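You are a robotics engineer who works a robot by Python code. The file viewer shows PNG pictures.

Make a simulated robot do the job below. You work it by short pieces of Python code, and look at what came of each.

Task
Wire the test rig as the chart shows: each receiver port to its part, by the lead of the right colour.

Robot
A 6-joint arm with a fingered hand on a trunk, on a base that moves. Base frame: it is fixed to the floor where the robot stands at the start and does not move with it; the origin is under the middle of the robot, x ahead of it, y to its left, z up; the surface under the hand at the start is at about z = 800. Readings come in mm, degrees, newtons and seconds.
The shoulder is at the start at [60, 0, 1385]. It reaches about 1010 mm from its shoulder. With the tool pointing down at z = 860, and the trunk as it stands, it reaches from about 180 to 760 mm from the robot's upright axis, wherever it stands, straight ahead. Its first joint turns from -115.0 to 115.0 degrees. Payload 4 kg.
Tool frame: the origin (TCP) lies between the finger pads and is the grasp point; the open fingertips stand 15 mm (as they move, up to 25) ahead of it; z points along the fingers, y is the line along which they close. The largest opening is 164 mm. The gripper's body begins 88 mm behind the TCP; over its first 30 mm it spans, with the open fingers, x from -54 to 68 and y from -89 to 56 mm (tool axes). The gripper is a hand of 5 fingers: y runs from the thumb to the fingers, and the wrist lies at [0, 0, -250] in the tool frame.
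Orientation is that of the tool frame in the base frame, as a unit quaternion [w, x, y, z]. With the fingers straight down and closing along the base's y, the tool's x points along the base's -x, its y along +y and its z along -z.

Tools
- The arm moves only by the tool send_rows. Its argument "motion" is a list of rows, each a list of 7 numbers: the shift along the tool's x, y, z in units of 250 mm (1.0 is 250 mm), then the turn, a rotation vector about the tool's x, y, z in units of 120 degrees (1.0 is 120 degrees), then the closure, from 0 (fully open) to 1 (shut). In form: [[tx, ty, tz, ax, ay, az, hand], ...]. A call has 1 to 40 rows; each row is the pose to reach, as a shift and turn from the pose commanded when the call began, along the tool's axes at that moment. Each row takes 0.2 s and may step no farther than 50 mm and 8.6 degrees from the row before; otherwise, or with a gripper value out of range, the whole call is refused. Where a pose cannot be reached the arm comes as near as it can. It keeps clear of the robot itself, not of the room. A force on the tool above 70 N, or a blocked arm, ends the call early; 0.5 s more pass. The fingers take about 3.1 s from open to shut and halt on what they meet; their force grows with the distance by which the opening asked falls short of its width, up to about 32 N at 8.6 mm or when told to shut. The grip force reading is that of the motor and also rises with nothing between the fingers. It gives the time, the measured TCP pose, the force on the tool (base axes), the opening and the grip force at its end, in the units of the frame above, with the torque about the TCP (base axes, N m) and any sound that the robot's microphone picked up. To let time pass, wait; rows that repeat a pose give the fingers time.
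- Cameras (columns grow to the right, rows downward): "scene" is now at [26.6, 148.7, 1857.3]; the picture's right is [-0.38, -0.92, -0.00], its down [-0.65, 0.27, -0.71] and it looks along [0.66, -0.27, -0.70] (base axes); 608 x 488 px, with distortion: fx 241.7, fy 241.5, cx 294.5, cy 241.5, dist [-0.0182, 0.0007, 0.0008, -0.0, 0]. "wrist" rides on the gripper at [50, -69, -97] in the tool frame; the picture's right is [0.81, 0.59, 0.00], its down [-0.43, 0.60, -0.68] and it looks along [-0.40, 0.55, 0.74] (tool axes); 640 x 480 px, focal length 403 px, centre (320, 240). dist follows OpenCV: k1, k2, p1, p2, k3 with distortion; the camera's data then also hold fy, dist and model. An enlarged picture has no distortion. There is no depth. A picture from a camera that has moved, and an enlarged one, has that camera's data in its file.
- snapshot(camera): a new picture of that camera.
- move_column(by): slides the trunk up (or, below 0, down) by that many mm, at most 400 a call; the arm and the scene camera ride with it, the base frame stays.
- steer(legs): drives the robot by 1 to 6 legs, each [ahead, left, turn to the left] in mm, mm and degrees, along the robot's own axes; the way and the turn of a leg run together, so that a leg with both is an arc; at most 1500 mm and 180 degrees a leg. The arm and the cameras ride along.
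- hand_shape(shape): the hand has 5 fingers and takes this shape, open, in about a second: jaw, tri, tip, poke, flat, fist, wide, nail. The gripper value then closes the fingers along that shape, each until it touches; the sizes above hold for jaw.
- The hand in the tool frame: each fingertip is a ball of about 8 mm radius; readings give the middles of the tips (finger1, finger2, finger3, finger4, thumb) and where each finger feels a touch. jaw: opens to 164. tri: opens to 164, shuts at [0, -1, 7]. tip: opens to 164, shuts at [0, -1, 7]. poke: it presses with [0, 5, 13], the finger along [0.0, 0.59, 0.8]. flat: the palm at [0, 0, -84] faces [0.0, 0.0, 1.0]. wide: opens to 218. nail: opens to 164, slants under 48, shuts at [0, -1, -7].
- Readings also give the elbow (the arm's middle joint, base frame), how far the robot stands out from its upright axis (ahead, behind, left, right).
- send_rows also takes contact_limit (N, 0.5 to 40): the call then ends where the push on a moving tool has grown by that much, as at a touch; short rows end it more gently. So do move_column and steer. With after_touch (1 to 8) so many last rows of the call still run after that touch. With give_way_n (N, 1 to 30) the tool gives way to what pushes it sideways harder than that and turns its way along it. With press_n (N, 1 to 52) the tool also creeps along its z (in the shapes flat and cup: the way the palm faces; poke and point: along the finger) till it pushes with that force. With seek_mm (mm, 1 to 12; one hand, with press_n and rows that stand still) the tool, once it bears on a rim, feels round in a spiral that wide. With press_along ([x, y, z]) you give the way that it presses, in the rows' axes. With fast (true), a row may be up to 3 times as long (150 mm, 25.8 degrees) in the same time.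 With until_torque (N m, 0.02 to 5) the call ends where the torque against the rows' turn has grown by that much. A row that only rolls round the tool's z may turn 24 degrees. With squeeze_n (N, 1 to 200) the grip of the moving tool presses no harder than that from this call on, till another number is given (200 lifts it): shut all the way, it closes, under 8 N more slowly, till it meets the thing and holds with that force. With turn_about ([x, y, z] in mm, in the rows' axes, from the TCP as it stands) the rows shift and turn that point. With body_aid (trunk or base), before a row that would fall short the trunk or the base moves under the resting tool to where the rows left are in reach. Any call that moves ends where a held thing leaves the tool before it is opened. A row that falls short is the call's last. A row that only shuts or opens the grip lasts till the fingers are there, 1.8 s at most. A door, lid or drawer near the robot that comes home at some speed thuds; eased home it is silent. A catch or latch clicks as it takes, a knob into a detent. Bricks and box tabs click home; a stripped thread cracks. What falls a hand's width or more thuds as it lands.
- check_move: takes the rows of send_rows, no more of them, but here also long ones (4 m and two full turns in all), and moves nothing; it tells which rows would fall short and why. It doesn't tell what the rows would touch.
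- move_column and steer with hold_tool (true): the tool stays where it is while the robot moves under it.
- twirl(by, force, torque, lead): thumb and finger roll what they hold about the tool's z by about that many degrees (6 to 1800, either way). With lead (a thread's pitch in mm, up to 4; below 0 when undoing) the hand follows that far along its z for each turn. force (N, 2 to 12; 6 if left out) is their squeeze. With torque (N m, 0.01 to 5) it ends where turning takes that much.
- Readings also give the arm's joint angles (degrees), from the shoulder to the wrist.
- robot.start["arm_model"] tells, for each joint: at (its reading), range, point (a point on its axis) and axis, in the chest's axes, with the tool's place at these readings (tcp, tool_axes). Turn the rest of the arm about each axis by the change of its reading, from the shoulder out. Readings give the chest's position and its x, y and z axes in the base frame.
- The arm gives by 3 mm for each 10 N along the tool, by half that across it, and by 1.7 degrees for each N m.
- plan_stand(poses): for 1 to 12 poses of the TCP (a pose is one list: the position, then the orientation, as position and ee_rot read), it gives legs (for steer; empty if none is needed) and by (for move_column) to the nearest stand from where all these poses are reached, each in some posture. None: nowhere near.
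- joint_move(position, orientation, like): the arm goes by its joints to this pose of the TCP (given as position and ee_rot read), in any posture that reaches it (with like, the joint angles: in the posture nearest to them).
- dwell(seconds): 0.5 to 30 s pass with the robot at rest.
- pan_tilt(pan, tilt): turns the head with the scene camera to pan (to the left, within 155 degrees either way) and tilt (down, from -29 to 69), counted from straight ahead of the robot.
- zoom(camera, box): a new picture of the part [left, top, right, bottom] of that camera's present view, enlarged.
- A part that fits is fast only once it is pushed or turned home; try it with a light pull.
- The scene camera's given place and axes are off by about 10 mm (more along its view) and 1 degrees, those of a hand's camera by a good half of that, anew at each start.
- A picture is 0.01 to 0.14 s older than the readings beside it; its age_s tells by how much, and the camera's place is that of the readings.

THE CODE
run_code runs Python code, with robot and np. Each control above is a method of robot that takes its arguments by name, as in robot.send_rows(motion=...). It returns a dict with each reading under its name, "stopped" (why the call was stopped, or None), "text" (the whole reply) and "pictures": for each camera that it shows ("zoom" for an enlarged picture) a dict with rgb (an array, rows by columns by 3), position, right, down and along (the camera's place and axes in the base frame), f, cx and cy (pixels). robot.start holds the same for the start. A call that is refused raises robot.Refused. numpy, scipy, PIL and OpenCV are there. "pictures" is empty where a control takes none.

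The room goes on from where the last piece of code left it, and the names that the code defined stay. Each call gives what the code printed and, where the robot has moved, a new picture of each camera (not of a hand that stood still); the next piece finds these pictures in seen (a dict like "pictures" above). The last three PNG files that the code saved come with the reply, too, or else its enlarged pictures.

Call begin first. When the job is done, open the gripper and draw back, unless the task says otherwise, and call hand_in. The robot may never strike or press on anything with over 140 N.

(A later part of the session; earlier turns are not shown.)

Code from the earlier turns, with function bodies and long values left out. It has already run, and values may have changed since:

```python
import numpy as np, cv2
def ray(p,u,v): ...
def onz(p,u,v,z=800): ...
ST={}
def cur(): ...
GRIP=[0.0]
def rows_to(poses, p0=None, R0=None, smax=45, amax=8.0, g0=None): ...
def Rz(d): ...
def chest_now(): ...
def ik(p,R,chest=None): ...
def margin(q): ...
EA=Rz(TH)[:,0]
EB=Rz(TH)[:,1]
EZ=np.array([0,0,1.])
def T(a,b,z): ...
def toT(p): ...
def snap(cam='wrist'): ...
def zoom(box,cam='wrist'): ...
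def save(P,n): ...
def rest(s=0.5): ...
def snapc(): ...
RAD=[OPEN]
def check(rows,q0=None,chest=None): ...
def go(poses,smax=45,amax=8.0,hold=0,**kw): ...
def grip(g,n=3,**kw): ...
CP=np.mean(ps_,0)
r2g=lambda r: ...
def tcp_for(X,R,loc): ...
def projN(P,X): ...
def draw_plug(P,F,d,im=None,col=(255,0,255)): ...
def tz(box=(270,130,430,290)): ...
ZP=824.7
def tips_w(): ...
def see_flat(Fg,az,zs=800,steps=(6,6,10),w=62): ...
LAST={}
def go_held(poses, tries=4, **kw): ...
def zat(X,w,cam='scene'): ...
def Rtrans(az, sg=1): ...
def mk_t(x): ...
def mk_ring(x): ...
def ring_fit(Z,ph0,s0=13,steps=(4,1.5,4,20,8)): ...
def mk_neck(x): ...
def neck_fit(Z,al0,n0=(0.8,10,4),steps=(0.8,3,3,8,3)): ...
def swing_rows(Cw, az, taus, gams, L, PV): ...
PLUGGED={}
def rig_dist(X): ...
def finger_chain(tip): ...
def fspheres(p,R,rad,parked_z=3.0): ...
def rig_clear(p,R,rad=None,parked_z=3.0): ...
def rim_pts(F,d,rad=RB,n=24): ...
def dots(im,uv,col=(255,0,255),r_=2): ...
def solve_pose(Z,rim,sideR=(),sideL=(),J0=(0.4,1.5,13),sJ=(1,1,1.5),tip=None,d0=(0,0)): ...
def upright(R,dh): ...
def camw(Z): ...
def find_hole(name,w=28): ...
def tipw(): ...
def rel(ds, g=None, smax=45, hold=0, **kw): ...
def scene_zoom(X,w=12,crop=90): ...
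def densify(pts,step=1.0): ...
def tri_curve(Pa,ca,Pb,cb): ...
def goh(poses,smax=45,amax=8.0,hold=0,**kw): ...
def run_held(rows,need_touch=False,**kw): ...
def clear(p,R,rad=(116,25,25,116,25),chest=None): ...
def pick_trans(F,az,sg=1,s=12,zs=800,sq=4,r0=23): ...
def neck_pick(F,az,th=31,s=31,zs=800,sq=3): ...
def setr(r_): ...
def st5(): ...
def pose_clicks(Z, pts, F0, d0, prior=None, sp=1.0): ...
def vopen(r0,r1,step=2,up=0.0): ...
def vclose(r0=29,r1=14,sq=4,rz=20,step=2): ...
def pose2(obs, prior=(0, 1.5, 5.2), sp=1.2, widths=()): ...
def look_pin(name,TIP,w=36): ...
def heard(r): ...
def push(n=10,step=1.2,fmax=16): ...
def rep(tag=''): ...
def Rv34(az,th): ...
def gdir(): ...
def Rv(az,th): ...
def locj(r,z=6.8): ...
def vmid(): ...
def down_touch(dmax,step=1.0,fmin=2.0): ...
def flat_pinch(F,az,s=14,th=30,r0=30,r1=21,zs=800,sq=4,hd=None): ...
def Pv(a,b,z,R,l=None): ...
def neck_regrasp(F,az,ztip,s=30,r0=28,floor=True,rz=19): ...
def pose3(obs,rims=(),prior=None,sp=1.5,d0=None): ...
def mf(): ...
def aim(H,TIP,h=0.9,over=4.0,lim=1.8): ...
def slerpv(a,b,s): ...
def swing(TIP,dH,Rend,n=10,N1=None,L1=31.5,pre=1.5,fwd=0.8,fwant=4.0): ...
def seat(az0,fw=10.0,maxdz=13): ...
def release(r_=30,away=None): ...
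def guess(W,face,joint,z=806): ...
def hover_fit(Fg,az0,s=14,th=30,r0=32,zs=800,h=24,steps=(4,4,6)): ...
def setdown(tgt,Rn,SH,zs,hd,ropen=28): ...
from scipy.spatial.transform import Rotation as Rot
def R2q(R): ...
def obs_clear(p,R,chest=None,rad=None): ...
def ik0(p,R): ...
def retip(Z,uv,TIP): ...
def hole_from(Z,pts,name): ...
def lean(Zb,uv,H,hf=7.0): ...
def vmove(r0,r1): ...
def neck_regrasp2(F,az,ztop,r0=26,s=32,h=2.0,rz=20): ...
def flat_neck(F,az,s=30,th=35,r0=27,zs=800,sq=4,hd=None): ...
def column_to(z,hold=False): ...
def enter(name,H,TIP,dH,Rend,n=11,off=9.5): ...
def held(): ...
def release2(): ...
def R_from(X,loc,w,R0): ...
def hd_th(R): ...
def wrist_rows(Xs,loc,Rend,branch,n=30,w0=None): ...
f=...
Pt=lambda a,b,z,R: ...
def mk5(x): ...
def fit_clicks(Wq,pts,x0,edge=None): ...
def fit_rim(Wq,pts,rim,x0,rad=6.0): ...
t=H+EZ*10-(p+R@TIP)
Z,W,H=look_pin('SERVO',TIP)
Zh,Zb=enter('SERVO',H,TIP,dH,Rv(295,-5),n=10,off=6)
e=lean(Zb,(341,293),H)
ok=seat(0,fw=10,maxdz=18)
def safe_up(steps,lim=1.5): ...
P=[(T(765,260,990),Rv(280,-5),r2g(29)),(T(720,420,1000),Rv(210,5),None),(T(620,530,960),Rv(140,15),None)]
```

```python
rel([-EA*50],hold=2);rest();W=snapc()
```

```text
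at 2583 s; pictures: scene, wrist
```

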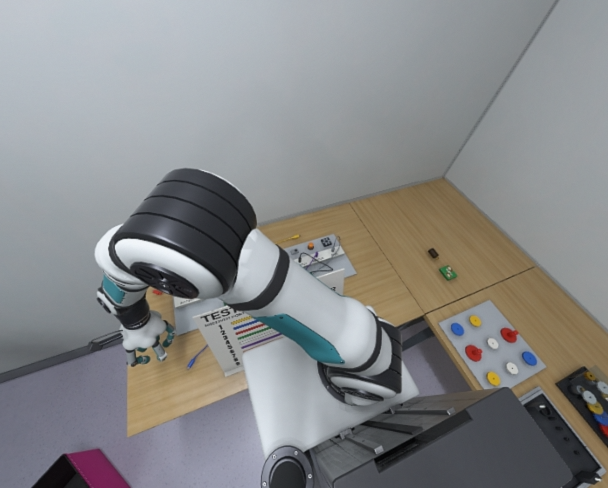

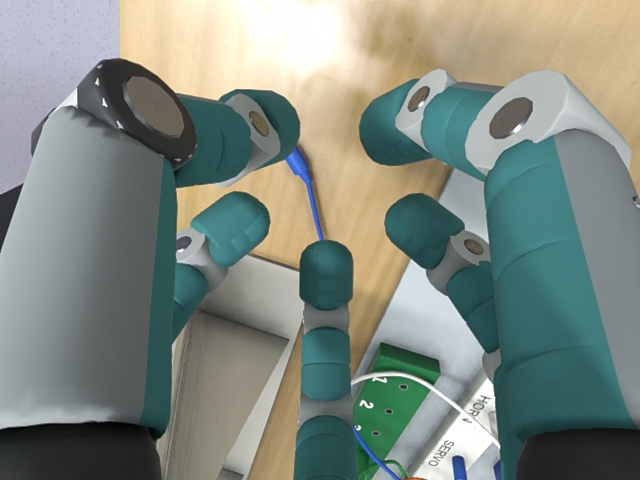

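```python
J=onz(W,309,183,806);S_=onz(W,294,157,806);dd=toT(S_-J);az0=np.degrees(np.arctan2(dd[1],dd[0]));Fg=J+Rz(az0)@EA*34;print(toT(J),toT(Fg),az0)
for hd,th in ((az0,26),(az0,21),(az0+15,24),(az0-15,21),(az0,15)):
    Rp=Rv(hd,th);X=Fg-Rz(az0)@EA*15;X[2]=808
    print(round(hd),th,clear(tcp_for(X,Rp,locj(28)),Rp,(28,)*5),ik(tcp_for(X,Rp,locj(28)),Rp)[0].round(0))
```

```text
[552.66 467.31 806.  ] [529.03 491.76 806.  ] 134.01187206353376
134 26 -11.764269449165063 [-52.  51.   0. 115.  70.  28.  31.]
134 21 -13.444439366283497 [-54.  50.   0. 115.  63.  23.  40.]
149 24 3.265103699844879 [-53.  52.   0. 111.  53.  31.  35.]
119 21 -28.69702719254435 [-55.  49.   0. 118.  81.  19.  37.]
134 15 -1.1971975836129545 [-58.  49.   0. 115.  51.  19.  55.]
at 2583 s; pictures: none, as the robot has not moved
```

```python
c0,C0=chest_now()
X=Fg-Rz(az0)@EA*15;X[2]=808
for dz in (0,60,120,180):
    out=[]
    for hd,th in ((134,24),(145,24),(152,24),(152,20),(160,24)):
        Rp=Rv(hd,th);ch=(c0+EZ*dz,C0);pp=tcp_for(X,Rp,locj(28));qs=ik(pp,Rp,ch)
        out.append((hd,th,round(clear(pp,Rp,(28,)*5,ch)),round(margin(qs[0])),round(qs[0][5])))
    print(dz,out)
```

```text
0 [(134, 24, -14, 32, 26), (145, 24, -1, 35, 29), (152, 24, 6, 36, 32), (152, 20, 6, 36, 28), (160, 24, 14, 39, 34)]
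60 [(134, 24, -12, 37, 25), (145, 24, 3, 40, 27), (152, 24, 11, 42, 29), (152, 20, 9, 41, 25), (160, 24, 19, 44, 32)]
120 [(134, 24, -10, 44, 24), (145, 24, 5, 46, 26), (152, 24, 14, 48, 28), (152, 20, 11, 47, 24), (160, 24, 22, 50, 30)]
180 [(134, 24, -9, 52, 24), (145, 24, 5, 54, 26), (152, 24, 14, 54, 27), (152, 20, 12, 55, 23), (160, 24, 23, 52, 29)]
at 2583 s; pictures: none, as the robot has not moved
```

```python
column_to(1356,True)
def hover_fit2(Fg,az0,hd,s=14,th=30,r0=32,zs=800,h=24,steps=(4,4,6)):
    Rp=Rv(hd,th);X=Fg-Rz(az0)@EA*s;X[2]=zs+8;setr(r0)
    cx=Rp@CP;cx[2]=0;cx/=np.linalg.norm(cx)
    P=[(tcp_for(X+EZ*(h+50)+cx*11,Rp,locj(r0)),Rp,r2g(r0)),(tcp_for(X+EZ*h+cx*11,Rp,locj(r0)),Rp,r2g(r0))]
    print(check(rows_to(P)))
    go(P,smax=25,hold=3);rest()
    F,az,sc,im=see_flat(Fg,az0,zs=zs,steps=steps,w=70);print('fit',toT(F),round(az,1),round(sc,2));save(im,'a.png');return F,az,sc
F,az,sc=hover_fit2(Fg,az0,152,s=15,th=24,r0=28,steps=(5,5,10))
```

```text
{'ok': True, 'margin': np.float64(41.1), 'step': np.float64(18.6), 'clear': np.float64(24.0), 'q': array([-53.52,  66.22,   0.  , 100.54,  56.69,  28.84,  27.64])}
fit [524.11 487.67 806.  ] 135.5 0.42
at 2591 s; pictures: scene, wrist, a.png
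```

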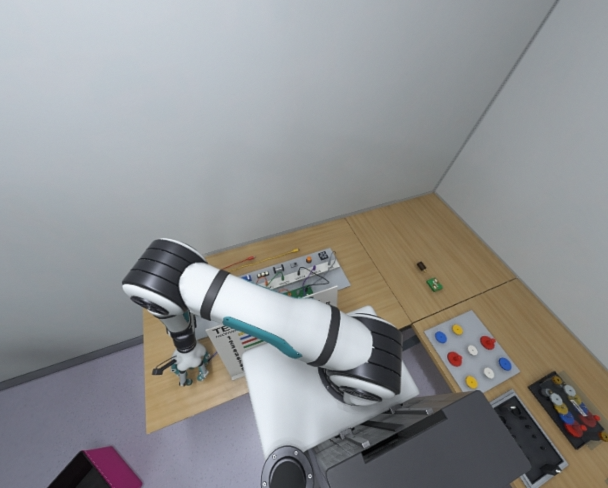

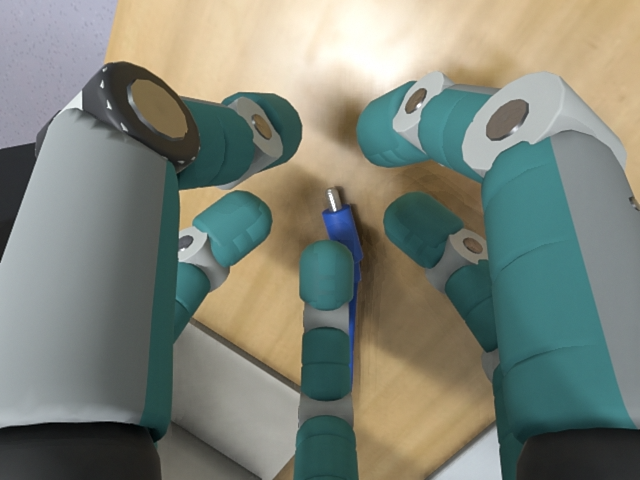

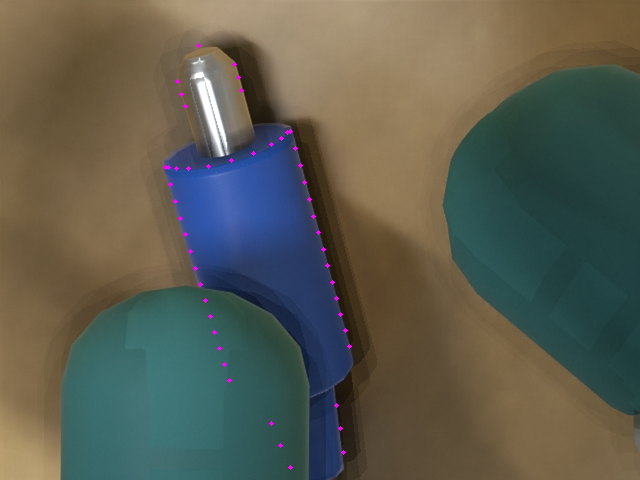

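```python
X=F-Rz(az)@EA*15;X[2]=808
Rp=Rv(153,24);print(clear(tcp_for(X,Rp,locj(28)),Rp,(28,)*5))
Rp=flat_pinch(F,az,s=15,th=24,r0=28,hd=153)
rel([EZ*5,EZ*20+EA*8],hold=2);print(held());st5()
Zp=tz((230,130,450,295));save(Zp,'a.png')
```

```text
9.450488404668903
rig [14.01  1.27  1.27 14.01 21.88]
err [0.46 0.56]
down 5.0 [535.   477.59 809.03]
r [28.5 28.1 27.9 28.5 28.2] z [6.9 6.  5.8 6.9 7.3] touch [None, [11.4, 23.9, 15.7], [-12.2, 24.0, 15.7], None, None] F [0.9, 0.3, 2.5] ff 0.0
None
r [12.8 14.6 16.9 12.6 13.9] z [2.7 5.5 5.7 4.2 3.5] touch [None, [5.4, 10.9, 6.6], [-6.0, 13.2, 7.2], None, None] F [-0.4, -0.8, 0.8] ff 3.6
True
r [12.8 14.6 16.9 12.6 13.9] z [2.7 5.5 5.7 4.2 3.5] touch [None, [5.5, 10.2, 6.6], [-6.4, 12.2, 6.4], None, None] F [0.2, -0.38, 0.13] ff 4.1
at 2605 s; pictures: scene, wrist, a.png
```

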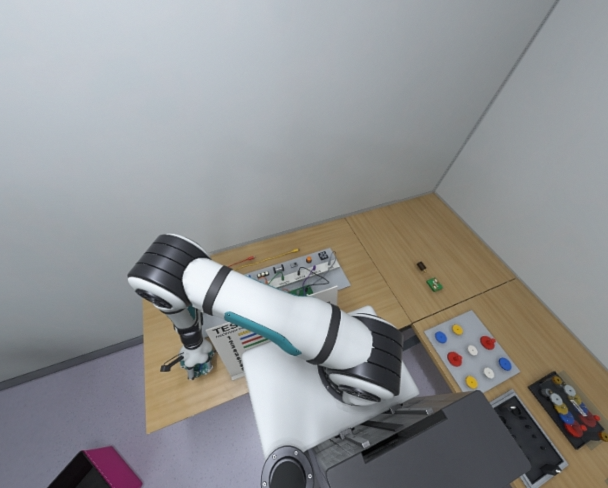

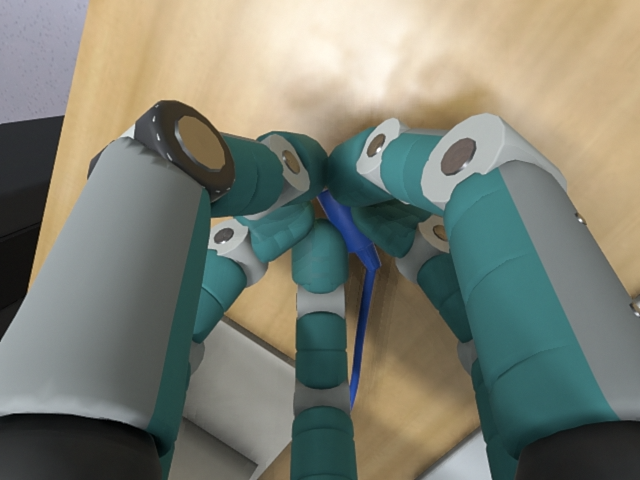

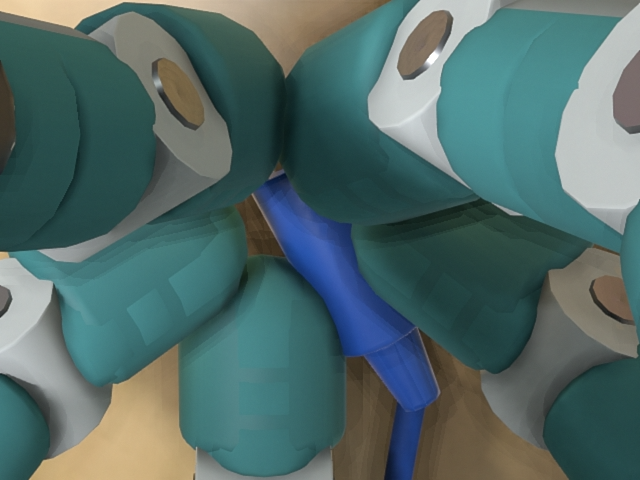

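```python
LJ=locj(16,5.5);setr(15)
P=[Pv(590,485,870,Rv(145,22)),Pv(660,480,915,Rv(115,20))]
print(check(rows_to(P)));goh(P,smax=15,amax=5,hold=2);print(held())
column_to(1236,True);rest();print(ST['joint angles'])
Rend=Rv(12,24);Xe=T(735,440,890)
print([q.round(0) for q in ik(tcp_for(Xe,Rend,LJ),Rend)])
for th in (24,28,30): print([q.round(0) for q in ik(tcp_for(T(740,440,830),Rv(12,th),LJ),Rv(12,th))])
rows=wrist_rows([T(700,470,915),Xe],LJ,Rend,1,n=30);print(check(rows));print([hd_th(r[1]) for r in rows])
```

```text
{'ok': True, 'margin': np.float64(42.5), 'step': np.float64(6.6), 'clear': np.float64(35.9), 'q': array([-43.36,  54.98,   0.  , 104.47,  55.21,  23.37,  56.6 ])}
True
[-43.5, 38.8, 0.0, 110.6, 40.2, 30.3, 73.3]
[array([-48.,  41.,   0., 114., -71.,  15., -76.]), array([-48.,  41.,   0., 114., 109., -15., 104.])]
[array([-48.,  50.,   0., 110., -91.,  14., -56.]), array([-48.,  50.,   0., 110.,  89., -14., 124.])]
[array([ -49.,   50.,    0.,  112., -108.,   17.,  -38.]), array([-49.,  50.,   0., 112.,  72., -17., 142.])]
[array([ -49.,   50.,    0.,  113., -114.,   19.,  -31.]), array([-49.,  50.,   0., 113.,  66., -19., 149.])]
wrist [40. 30. 73.] -> [109. -15. 104.]
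{'ok': True, 'margin': np.float64(28.4), 'step': np.float64(9.1), 'clear': np.float64(42.4), 'q': array([-48.08,  40.81,   0.  , 114.43, 108.89, -14.63, 104.2 ])}
[(111, 20, 20), (108, 21, 21), (104, 21, 21), (100, 22, 22), (97, 22, 22), (93, 22, 22), (90, 23, 23), (86, 23, 23), (83, 23, 23), (79, 24, 24), (76, 24, 24), (72, 24, 24), (69, 24, 24), (65, 24, 24), (62, 24, 24), (59, 24, 24), (55, 24, 24), (52, 24, 24), (39, 24, 24), (35, 24, 24), (32, 24, 24), (29, 24, 24), (25, 24, 24), (22, 24, 24), (19, 24, 24), (15, 24, 24), (12, 24, 24)]
at 2612 s; pictures: scene, wrist
```

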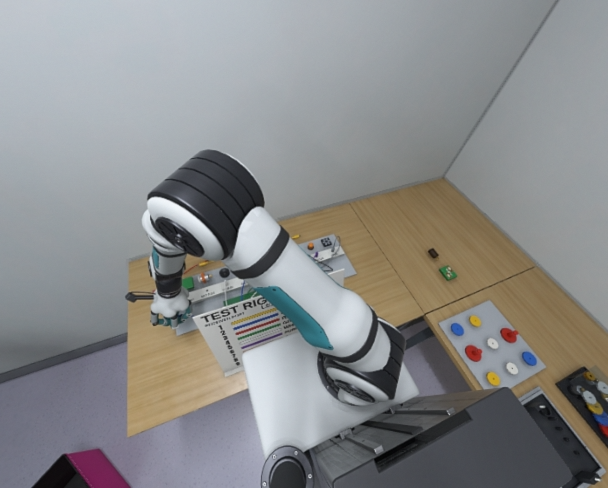

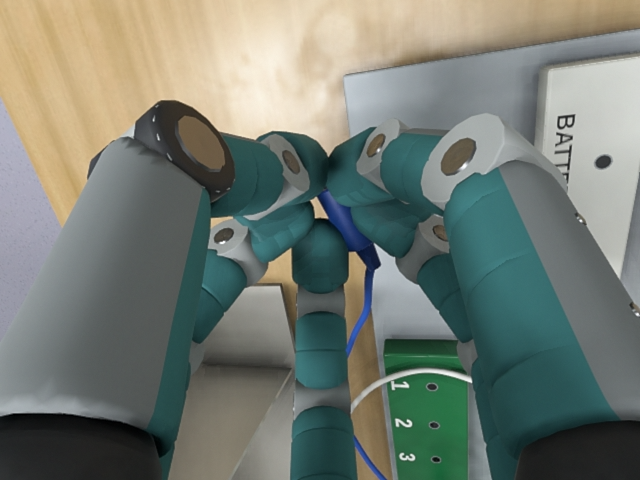

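```python
try:
    r=run_held(rows+[rows[-1]]*2)
except Exception as ex: print('EX',ex)
rest();print(ST['joint angles'],hd_th(cur()[1]),held());st5()
Zp=tz((230,130,450,295));save(Zp,'a.png')
```

```text
EX row 19 steps farther than a row can; nothing moved
[-43.5, 38.9, 0.0, 110.6, 40.2, 30.3, 73.3] (115, 20, 20) True
r [12.8 14.6 16.9 12.6 13.9] z [2.7 5.5 5.7 4.2 3.5] touch [None, [6.6, 9.8, 7.2], [-6.2, 13.6, 7.1], None, None] F [0.12, -0.2, -0.17] ff 4.3
at 2615 s; pictures: scene, wrist, a.png
```

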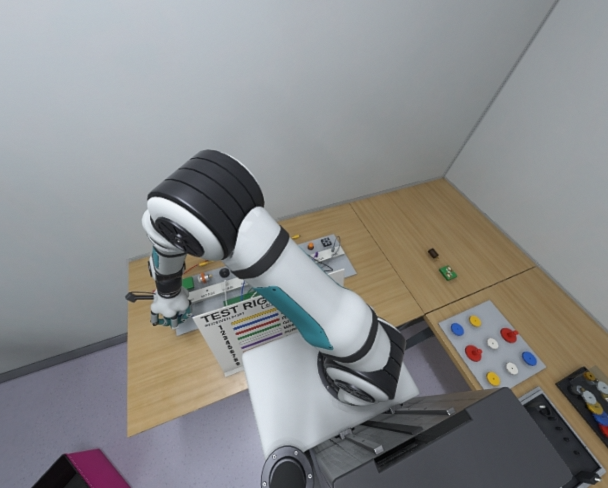

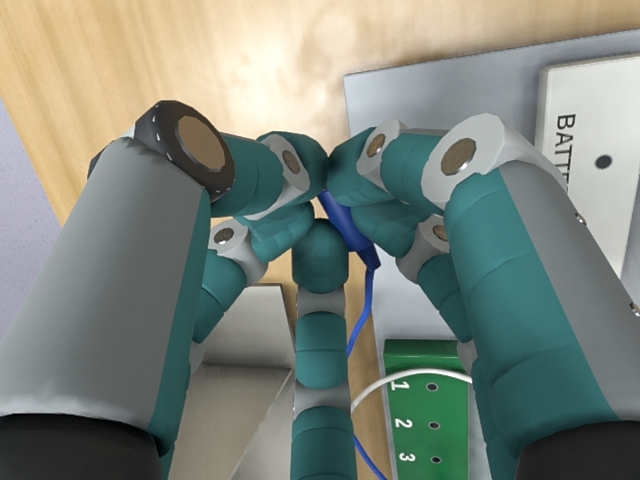

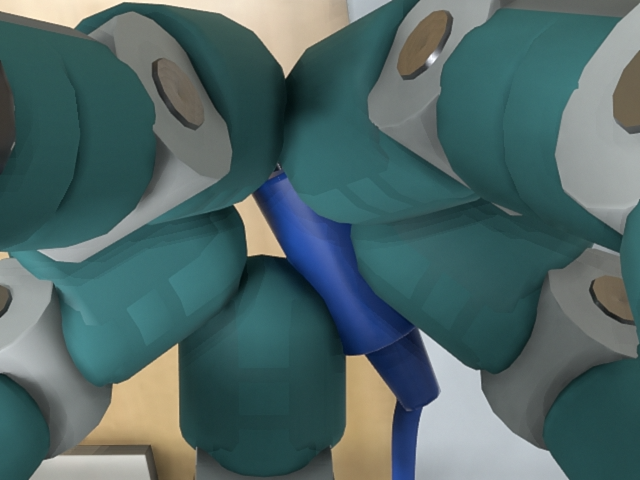

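```python
def wrist_flip(Xs,loc,Rend,branch,step=3.5,w0=None):
    p,R=cur();w0=np.array(ST['joint angles'][4:],float) if w0 is None else np.array(w0,float)
    w1=ik(tcp_for(Xs[-1],Rend,loc),Rend)[branch][4:]
    ws=[]
    def seg(a,b):
        n=max(1,int(np.ceil(max(abs((b-a)[0]+(b-a)[2]),abs((b-a)[0]),abs((b-a)[2]),abs((b-a)[1])*1.3)/step)));return [a+(b-a)*i/n for i in range(1,n+1)]
    if w0[1]*w1[1]<0:
        s=abs(w0[1])/(abs(w0[1])+abs(w1[1]));wm=w0+(w1-w0)*s;sg=np.sign(w0[1])
        a=wm.copy();a[1]=3.0*sg;b=wm.copy();b[1]=-3.0*sg
        ws=seg(w0,a)+[b]+seg(b,w1)
    else: ws=seg(w0,w1)
    P=np.array([p+R@loc]+list(Xs));L=np.r_[0,np.cumsum(np.linalg.norm(np.diff(P,axis=0),axis=1))];rows=[];n=len(ws)
    for i,w in enumerate(ws,1):
        X=np.array([np.interp(i/n*L[-1],L,P[:,k]) for k in range(3)])
        R=R_from(X,loc,w,R) if i<n else Rend
        rows.append((tcp_for(X,R,loc),R,GRIP[0]))
    Rs=[cur()[1]]+[r[1] for r in rows]
    print('wrist',w0.round(0),'->',w1.round(0),n,'max step',max(np.degrees(np.linalg.norm(Rot.from_matrix(a.T@b).as_rotvec())) for a,b in zip(Rs,Rs[1:])).round(1));return rows
rows=wrist_flip([T(700,470,915),Xe],LJ,Rend,1);print(check(rows));print([hd_th(r[1]) for r in rows])
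try:
    r=run_held(rows+[rows[-1]]*2)
except Exception as ex: print('EX',ex)
rest();print(ST['joint angles'],hd_th(cur()[1]),held());st5()
Zp=tz((230,130,450,295));save(Zp,'a.png')
```

```text
wrist [40. 30. 73.] -> [109. -15. 104.] 31 max step 5.5
{'ok': True, 'margin': np.float64(28.5), 'step': np.float64(5.9), 'clear': np.float64(39.7), 'q': array([-48.08,  40.81,   0.  , 114.43, 108.89, -14.63, 104.2 ])}
[(111, 20, 20), (107, 21, 21), (104, 21, 21), (100, 22, 22), (96, 22, 22), (93, 23, 23), (89, 23, 23), (85, 23, 23), (82, 24, 24), (78, 24, 24), (75, 24, 24), (71, 24, 24), (68, 24, 24), (64, 25, 25), (61, 25, 25), (57, 24, 25), (54, 24, 25), (50, 24, 24), (47, 24, 24), (43, 24, 24), (46, 24, 24), (43, 24, 24), (39, 24, 24), (36, 24, 24), (32, 24, 24), (29, 24, 24), (26, 24, 24), (22, 24, 24), (19, 24, 24), (15, 24, 24), (12, 24, 24)]
[-48.3, 40.6, 0.0, 114.9, 107.4, -14.3, 106.1] (12, 24, 24) True
r [12.8 14.6 16.9 12.6 13.9] z [2.7 5.5 5.7 4.2 3.5] touch [None, [6.4, 9.2, 7.0], [-5.8, 13.3, 6.8], None, None] F [0.12, -0.03, -0.11] ff 3.9
at 2625 s; pictures: scene, wrist, a.png
```

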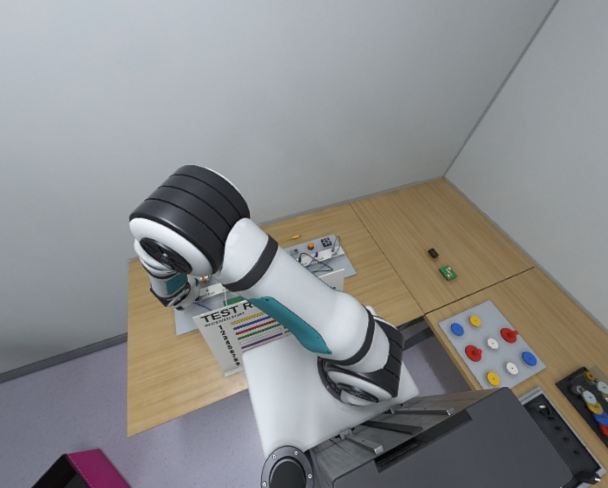

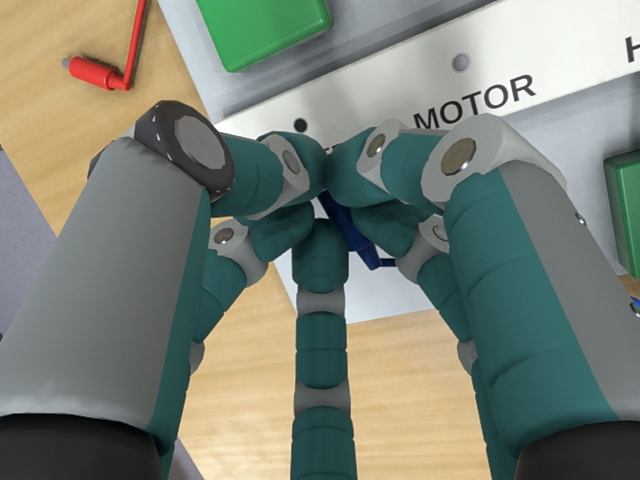

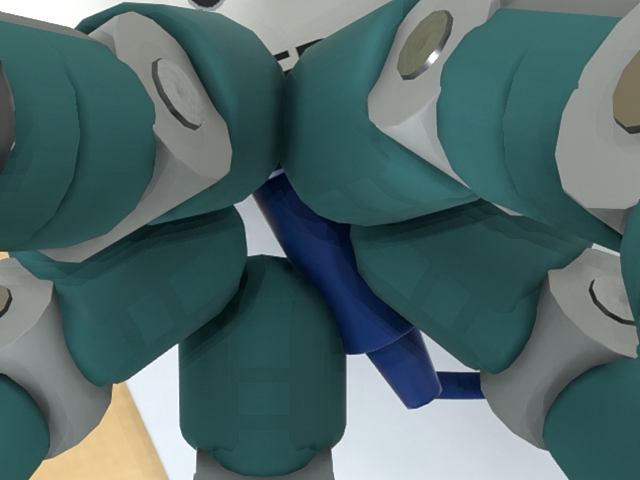

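```python
Fh,dh,res=pose_clicks(Zp,[(-24,(378,328)),(-34,(421,395))],[0,0,12],-gdir()*0.9+[0,0,.4],prior=[0,11.3,7],sp=0.7)
print(Fh,dh,res,'pitch',np.degrees(np.arcsin(dh[2])),'yaw',np.degrees(np.arctan2(dh[0],-dh[1])))
SH=Fh-24*dh;print(SH)
save(draw_plug(Zp,Fh,dh),'a.png')
Rn=Rv(12,24);print(toT(Rn@dh))
tgt=T(741,440,ZP+6)
goh([(tcp_for(tgt+EZ*14,Rn,SH),Rn,None)],smax=10,hold=2);rest()
```

```text
[-0.12 -1.77 12.89] [-0.02 -0.91  0.41] 0.1234661319487868 pitch 23.97280733180913 yaw -1.3232671441942208
[ 0.39 20.16  3.14]
[0.97 0.23 0.  ]
at 2629 s; pictures: scene, wrist, a.png
```

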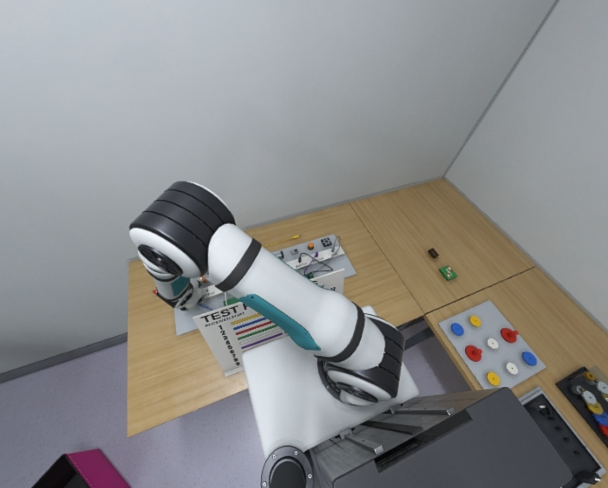

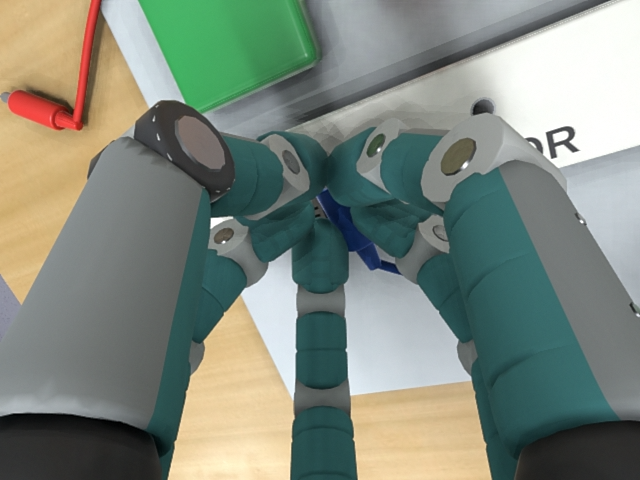

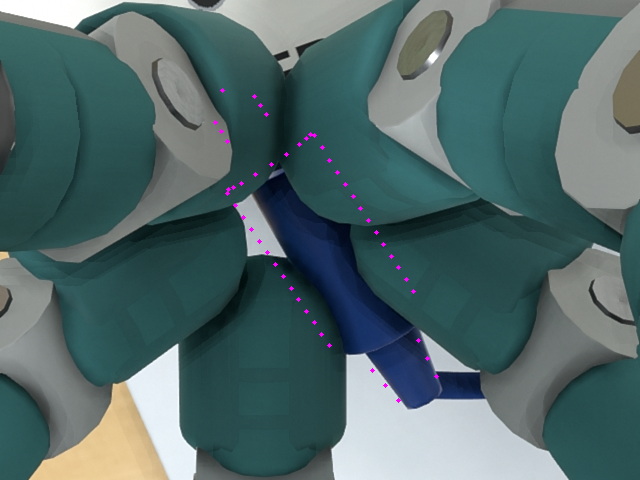

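```python
F,az,sc=setdown(tgt,Rn,SH,ZP,10,28)
```

```text
down 3.0 [748.45 444.57 833.67]
r [12.8 15.4 16.1 12.6 13.9] z [2.7 5.7 5.2 4.2 3.5] touch [None, [6.7, 8.7, 7.1], [-6.3, 11.2, 7.2], None, None] F [-1.1, 0.4, 1.9] ff 4.3
None
r [27.3 27.6 28.  27.5 27.3] z [6.8 7.  6.8 5.7 7.9] touch None F [0.1, -0.54, 0.03] ff 0.1
fit [762.79 444.15 830.7 ] 7.9 0.47 [748.09 443.34 834.81]
at 2638 s; pictures: scene, wrist, a.png
```

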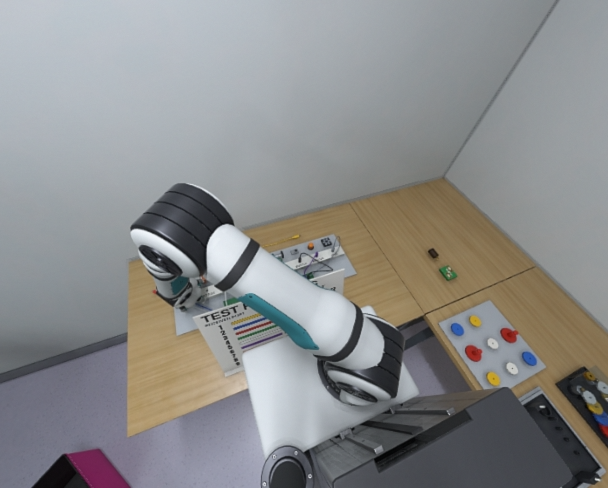

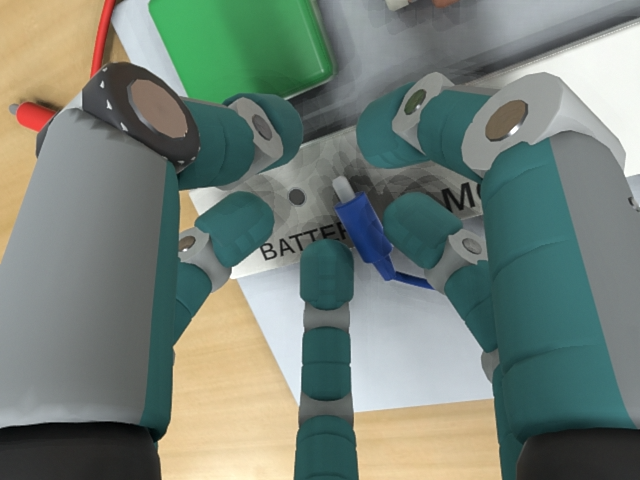

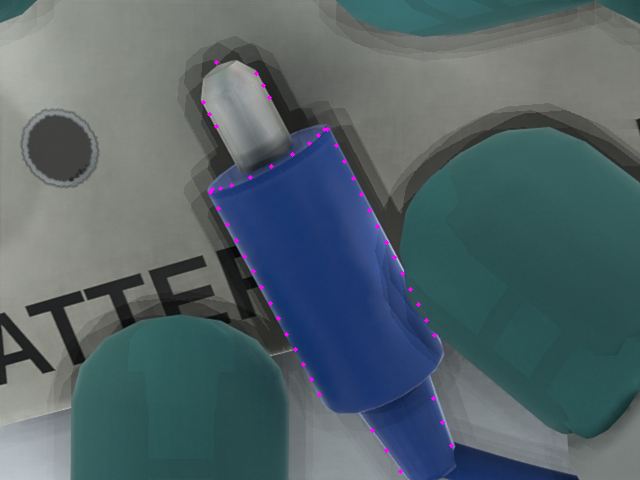

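```python
m=vmid();M=T(*m);Rn=Rv(9,29);setr(28)
P=[(tcp_for(M+EZ*1,Rn,locj(28)),Rn,None)];print(check(rows_to(P)))
go(P,smax=5,amax=3,hold=2);rest()
im=neck_regrasp(F,az,ZP+1,s=31.5,r0=28,floor=False,rz=19);save(im,'a.png')
```

```text
{'ok': True, 'margin': np.float64(36.0), 'step': np.float64(21.5), 'clear': np.float64(28.4), 'q': array([-48.6 ,  49.44,   0.  , 110.43,  80.42, -18.24, 136.  ])}
at [731.2  438.   830.14] want [731.59 439.81 830.7 ]
None
r [11.4 14.4 18.2 12.1 15.7] z [6.9 7.2 6.4 8.2 9.2] touch [[4.9, -0.6, 10.0], [2.6, 9.7, 8.1], [-4.2, 11.5, 6.0], [-6.0, -2.0, 11.3], [-0.1, -13.3, 12.5]] F [1.6, -0.9, 8.5] ff 0.1
at 2645 s; pictures: scene, wrist, a.png
```

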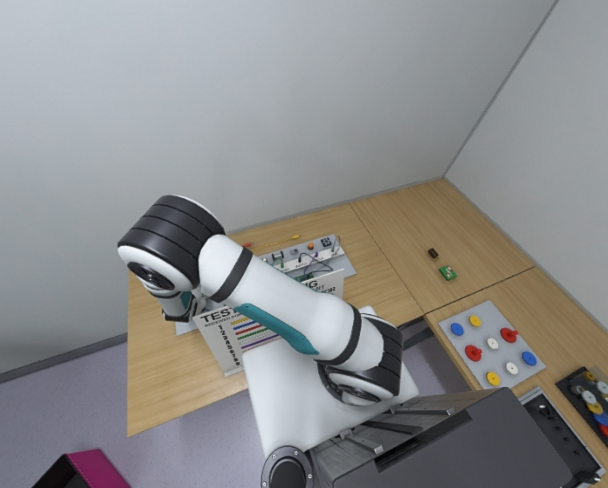

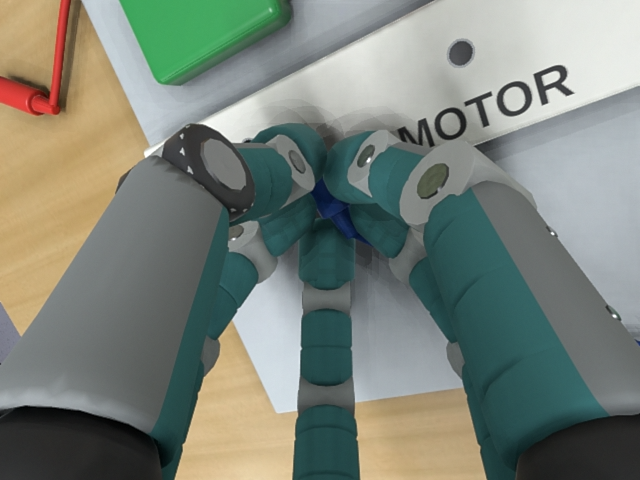

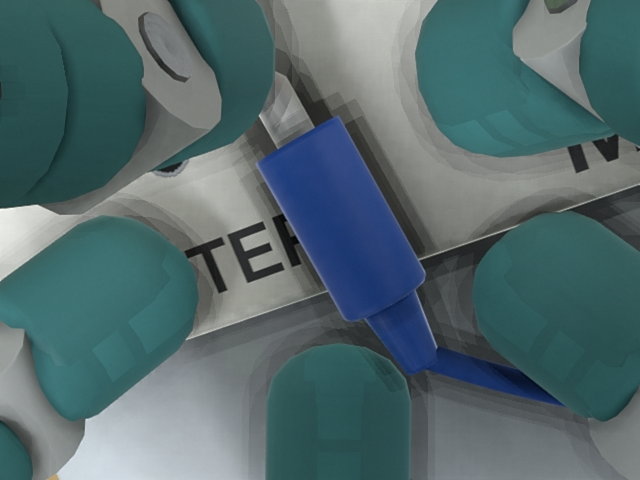

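```python
rel([EZ*4,EZ*12,EZ*28],smax=6,hold=2);st5()
grip(1.0,n=5,squeeze_n=6.5);st5()
Zq=tz((230,90,450,255));save(Zq,'a.png')
```

```text
r [ 6.3 16.  15.6  8.3 10.4] z [6.3 6.5 6.6 6.5 9.3] touch [None, [4.5, 9.4, 10.1], [-5.8, 9.7, 10.7], None, [0.6, -8.2, 14.6]] F [0.07, 0.26, -0.36] ff 3.8
r [ 5.5 14.2 15.6  6.8 10.4] z [6.5 6.4 7.7 5.4 9.3] touch [None, [6.2, 7.4, 8.8], [-6.2, 9.1, 9.7], None, [-0.2, -9.3, 13.8]] F [0.4, -0.02, -0.22] ff 6.5
at 2648 s; pictures: scene, wrist, a.png
```

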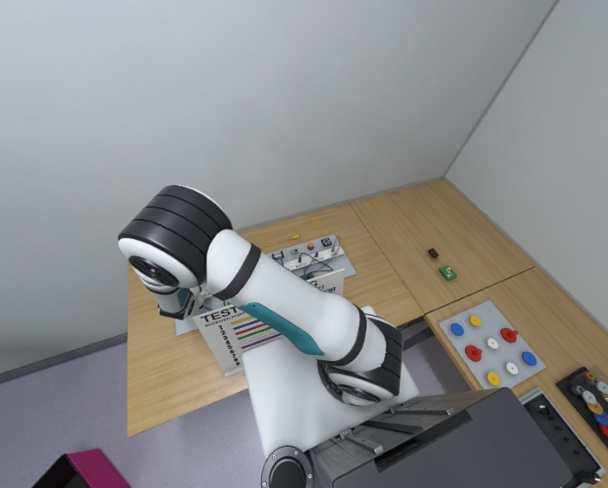

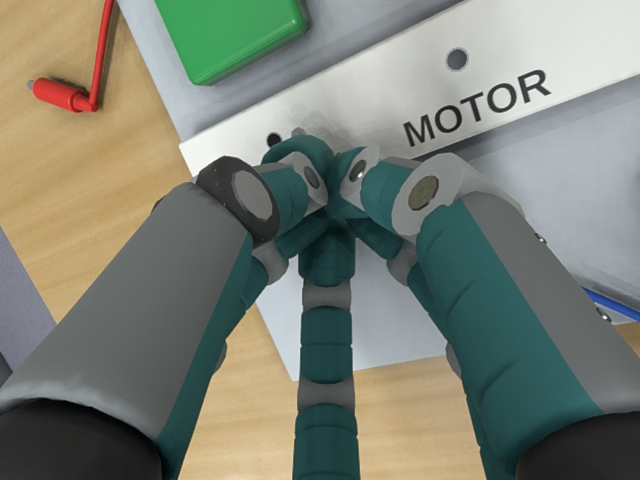

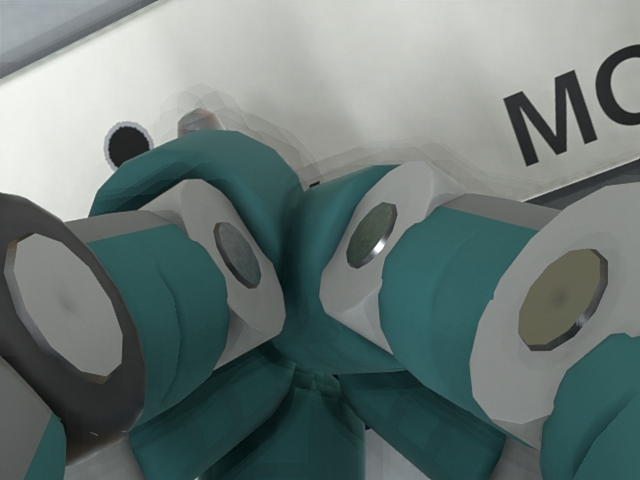

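```python
Za=tz((255,95,355,170)); Zb=tz((280,175,380,250));save(Za,'a.png');save(Zb,'b.png');st5();print(ST['fingertips'])
```

```text
r [ 5.5 14.2 15.6  6.8 10.4] z [6.5 6.4 7.7 5.4 9.3] touch [None, [6.2, 7.4, 8.8], [-6.2, 9.1, 9.7], None, [-0.2, -9.3, 13.8]] F [0.4, -0.02, -0.22] ff 6.5
[[5.4, -0.8, 6.5], [8.2, 11.6, 6.4], [-9.3, 12.5, 7.7], [-6.7, -1.1, 5.4], [-0.1, -10.4, 9.3]]
at 2648 s; pictures: a.png, b.png
```

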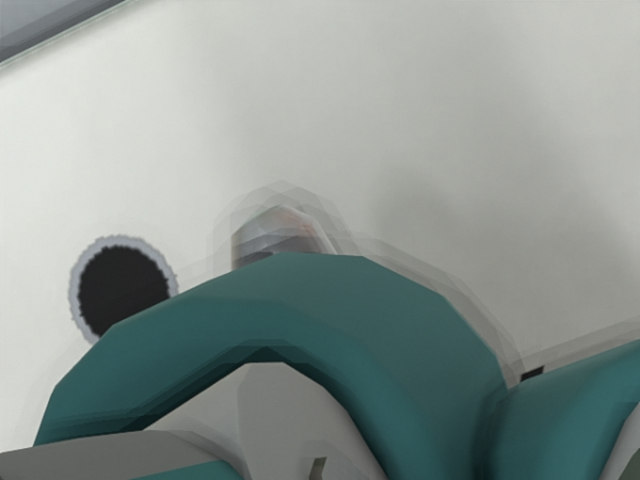

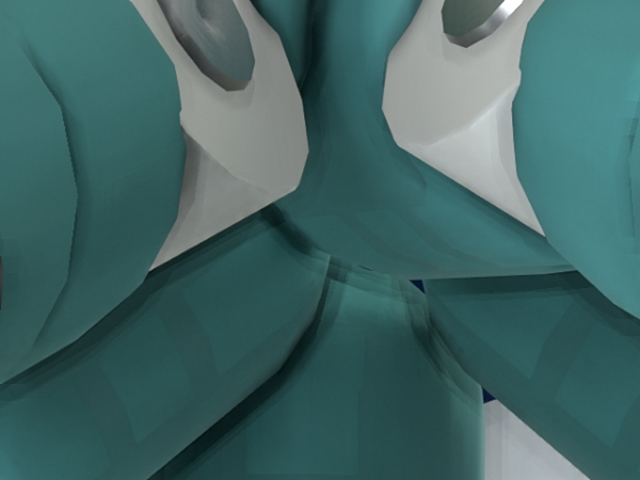

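```python
o,r_=ray(Za,281.5,252.5)
for S0 in ([0,5.5,13.5],[0,4,12],[0,7,14]):
    S0=np.array(S0,float);ts=np.linspace(100,200,2001);Pp=o+np.outer(ts,r_);dd=np.linalg.norm(Pp-S0,axis=1)-30.9
    idx=np.where(np.diff(np.sign(dd))!=0)[0]
    for i in idx:
        d_=(Pp[i]-S0)/30.9;th_=np.array(ST['fingertips'][4]);print(S0,Pp[i],d_,'pitch',np.degrees(np.arcsin(d_[2])).round(),'thumb gap',(np.linalg.norm(np.cross(th_-S0,d_))-14).round(1),'f1',(np.linalg.norm(np.cross(np.array(ST['fingertips'][0])-S0,d_))-14).round(1))
p,R=cur();print(toT(p),hd_th(R),ST['joint angles'])
```

```text
[ 0.   5.5 13.5] [  7.43 -23.72   6.68] [ 0.24 -0.95 -0.22] pitch -13.0 thumb gap -9.9 f1 -7.6
[ 0.   5.5 13.5] [ -4.81 -10.59  39.43] [-0.16 -0.52  0.84] pitch 57.0 thumb gap 1.7 f1 -3.7
[ 0.  4. 12.] [  8.36 -24.73   4.18] [ 0.27 -0.93 -0.25] pitch -15.0 thumb gap -9.8 f1 -8.6
[ 0.  4. 12.] [ -4.53 -10.89  38.69] [-0.15 -0.48  0.86] pitch 60.0 thumb gap -0.1 f1 -5.5
[ 0.  7. 14.] [  6.56 -22.79   9.  ] [ 0.21 -0.96 -0.16] pitch -9.0 thumb gap -9.7 f1 -7.0
[ 0.  7. 14.] [ -4.56 -10.86  38.78] [-0.15 -0.58  0.8 ] pitch 53.0 thumb gap 2.9 f1 -2.1
[739.61 438.38 866.2 ] (9, 29, 29) [-50.8, 46.0, 0.0, 115.1, 79.1, -19.2, 139.1]
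at 2648 s; pictures: none, as the robot has not moved
```

```python
SH=np.array([0,8.3,10.5]);Rn=Rv(9,30);tgt=T(742,440,ZP+6)
goh([(tcp_for(tgt+EZ*18,Rn,SH),Rn,None)],smax=10,hold=3);rest()
p,R=cur();t=tgt-(p+R@SH);rel([t*[1,1,0]],hold=2);rest()
for i in range(24):
    rel([-EZ*1.0],hold=1);p,R=cur();f=mf()
    if f[2]>1.3: break
print(i,toT(p+R@SH),toT(f));st5()
Zq=tz((230,90,450,255));save(Zq,'a.png')
```

```text
Traceback (most recent call last):
  File "code427", line 2, in <module>
    goh([(tcp_for(tgt+EZ*18,Rn,SH),Rn,None)],smax=10,hold=3);rest()
    ~~~^^^^^^^^^^^^^^^^^^^^^^^^^^^^^^^^^^^^^^^^^^^^^^^^^^^^^
  File "code95", line 4, in goh
    rows=rows_to(poses,smax=smax,amax=amax);return run_held(rows+[rows[-1]]*hold,**kw)
                                                   ~~~~~~~~^^^^^^^^^^^^^^^^^^^^^^^^^^^
  File "code95", line 8, in run_held
    try: r=run_rows(rows,quiet=True,**kw);msg=r['stopped']
           ~~~~~~~~^^^^^^^^^^^^^^^^^^^^^^
  File "code21", line 25, in run_rows
    if not c['ok'] and not force: raise Halt(str(c))
                                  ^^^^^^^^^^^^^^^^^^
Halt: {'ok': False, 'margin': np.float64(29.2), 'step': np.float64(3.7), 'clear': np.float64(7.7), 'q': array([-50.46,  46.93,   0.  , 114.74,  75.49, -19.96, 142.85])}
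at 2648 s; pictures: none, as the robot has not moved
```

```python
print(ST['chest position'],ST['chest axes'],ST['robot x, y, heading'])
p,R=cur();print(clear(p,R,RAD[0]))
for hd,th in ((9,29),(9,26),(0,29),(0,26),(9,24)):
    for b in (440,455):
        Rn=Rv(hd,th);print(hd,th,b,round(clear(tcp_for(T(742,b,ZP+6),Rn,SH),Rn,RAD[0])),round(clear(tcp_for(T(731,b,ZP+1),Rn,locj(28)),Rn,RAD[0])))
S=snap('scene');Zs=zoom([120,200,260,330],'scene');save(Zs,'a.png')
```

```text
[284.5, -26.8, 1238.2] [[0.9368, -0.3499, -0.001], [0.3499, 0.9368, -0.0024], [0.0018, 0.0019, 1.0]] [282.4, -31.6, -20.7]
9.412463793028806
9 29 440 8 11
9 29 455 15 17
9 26 440 20 23
9 26 455 26 28
0 29 440 15 17
0 29 455 22 24
0 26 440 25 27
0 26 455 32 33
9 24 440 28 31
9 24 455 33 35
at 2648 s; pictures: a.png
```

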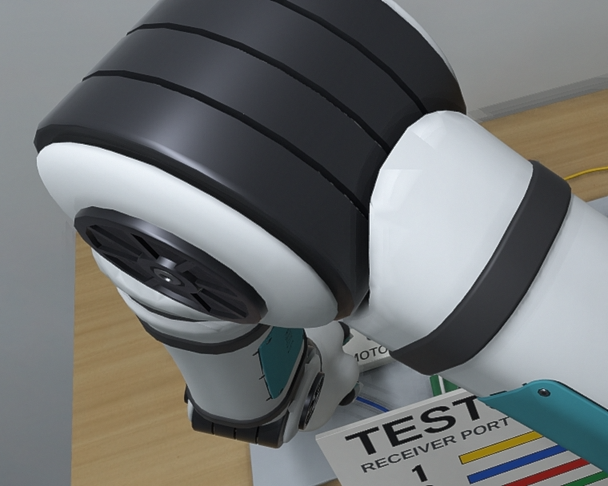

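```python
Rn=Rv(7,28);tgt=T(742,450,ZP+6)
goh([(tcp_for(tgt+EZ*22,Rn,SH),Rn,None)],smax=6,hold=3);rest()
p,R=cur();t=tgt-(p+R@SH);rel([t*[1,1,0]],hold=2);rest()
for i in range(28):
    rel([-EZ*1.0],hold=1);p,R=cur();f=mf()
    if f[2]>1.3: break
print(i,toT(p+R@SH),toT(f));st5()
Zq=tz((230,90,450,255));save(Zq,'a.png')
```

```text
18 [742.62 451.5  835.12] [ 0.19 -0.78  2.1 ]
r [ 5.5 14.1 15.6  6.8 10.4] z [6.5 6.4 7.7 5.4 9.3] touch [None, [5.3, 8.0, 9.4], [-6.0, 8.7, 9.9], None, [0.3, -9.0, 14.0]] F [-0.1, -0.8, 2.1] ff 6.6
at 2662 s; pictures: scene, wrist, a.png
```

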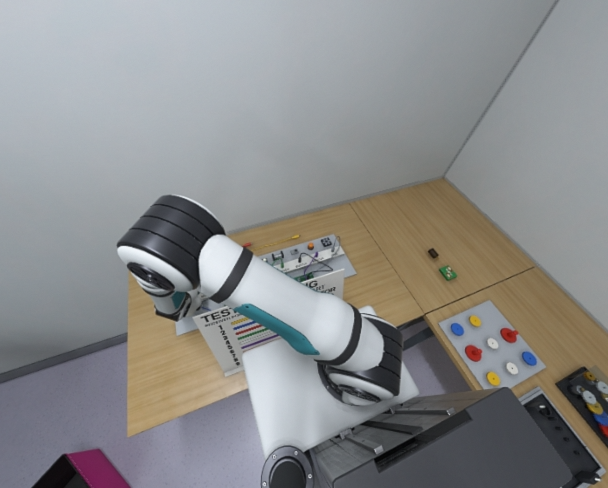

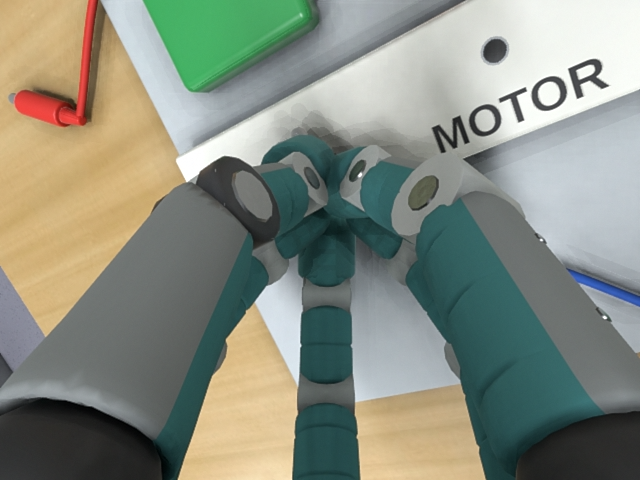

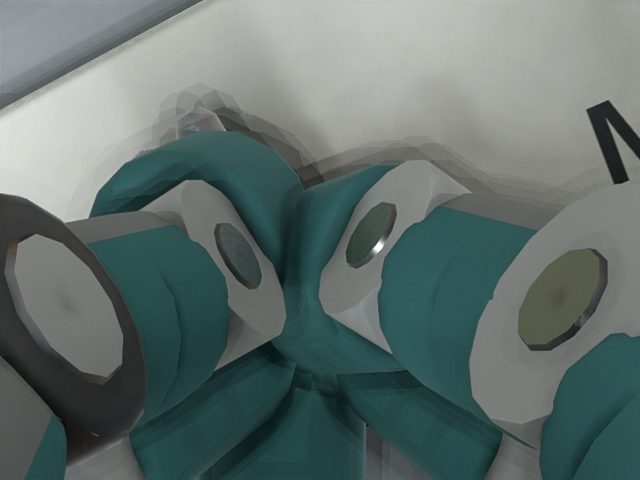

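```python
rel([-EZ*1.0],hold=1)
grip(1.0,n=2,squeeze_n=4)
vopen(14,28,up=0.0);rest()
F,az,sc,im=see_flat(T(742,450,830)+Rz(7)@EA*23,7,zs=ZP,steps=(5,5,14),w=80);print('fit',toT(F),round(az,1),round(sc,2),vmid());save(im,'a.png')
```

```text
None
r [27.  31.2 31.9 29.1 28. ] z [6.  6.5 6.2 5.5 6.4] touch None F [-0.04, -0.26, 0.18] ff 0.0
fit [767.68 455.22 830.7 ] 9.2 0.53 [737.37 448.54 835.9 ]
at 2666 s; pictures: scene, wrist, a.png
```

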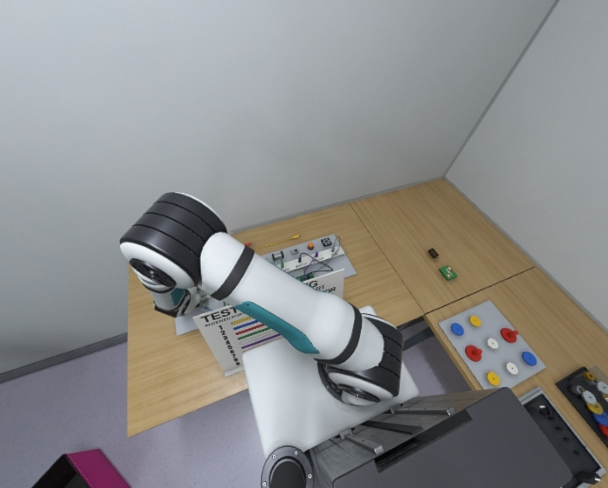

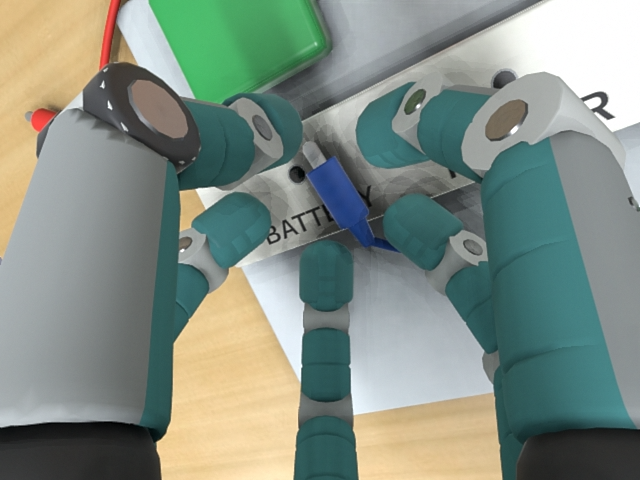

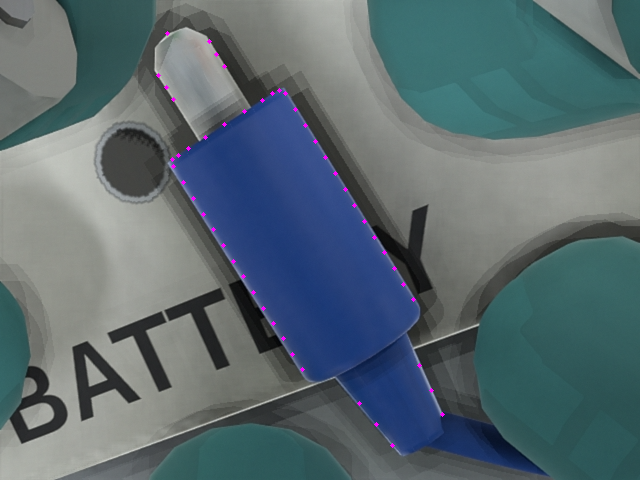

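```python
def place_mid(X,tol=0.7,n=4,smax=2):
    for i in range(n):
        rest();m=vmid();dd=np.array(X)-m
        if np.abs(dd).max()<tol: break
        rel([EA*dd[0]+EB*dd[1]+EZ*dd[2]],smax=smax,hold=1)
        if np.linalg.norm(mf())>3: print('force',toT(mf()));break
    print('mid',vmid(),'want',np.array(X),LAST.get('touch'))
m=vmid();Rn=Rv(2,28);N=toT(F-Rz(az)@EA*33);print(N)
go([(tcp_for(T(N[0],N[1],m[2]),Rn,locj(28)),Rn,None)],smax=4,amax=2,hold=2)
place_mid([N[0],N[1],m[2]-1]);print(tips_w())
place_mid([N[0],N[1],ZP+1.5]);print(tips_w());st5()
save(tz((200,110,440,290)),'a.png')
```

```text
[735.11 449.93 830.7 ]
mid [735.15 450.29 834.61] want [735.11 449.93 834.9 ] None
[[763.35 424.92 848.87]
 [735.12 433.98 834.61]
 [735.18 466.6  834.61]
 [762.04 478.3  849.98]
 [780.08 450.27 857.92]]
force [-3.16 -0.97  8.3 ]
mid [736.05 449.15 831.61] want [735.11 449.93 826.2 ] [None, [14.7, 19.3, 15.9], [-17.2, 18.1, 15.5], None, None]
[[762.22 423.21 845.02]
 [736.57 432.75 831.85]
 [735.53 465.54 831.37]
 [761.01 476.6  845.97]
 [779.02 448.56 853.95]]
r [27.  25.5 26.9 29.1 28. ] z [6.  5.8 6.3 5.5 6.4] touch [None, [14.7, 19.3, 15.9], [-17.2, 18.1, 15.5], None, None] F [-3.3, 0.2, 8.3] ff 0.1
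at 2670 s; pictures: scene, wrist, a.png
```

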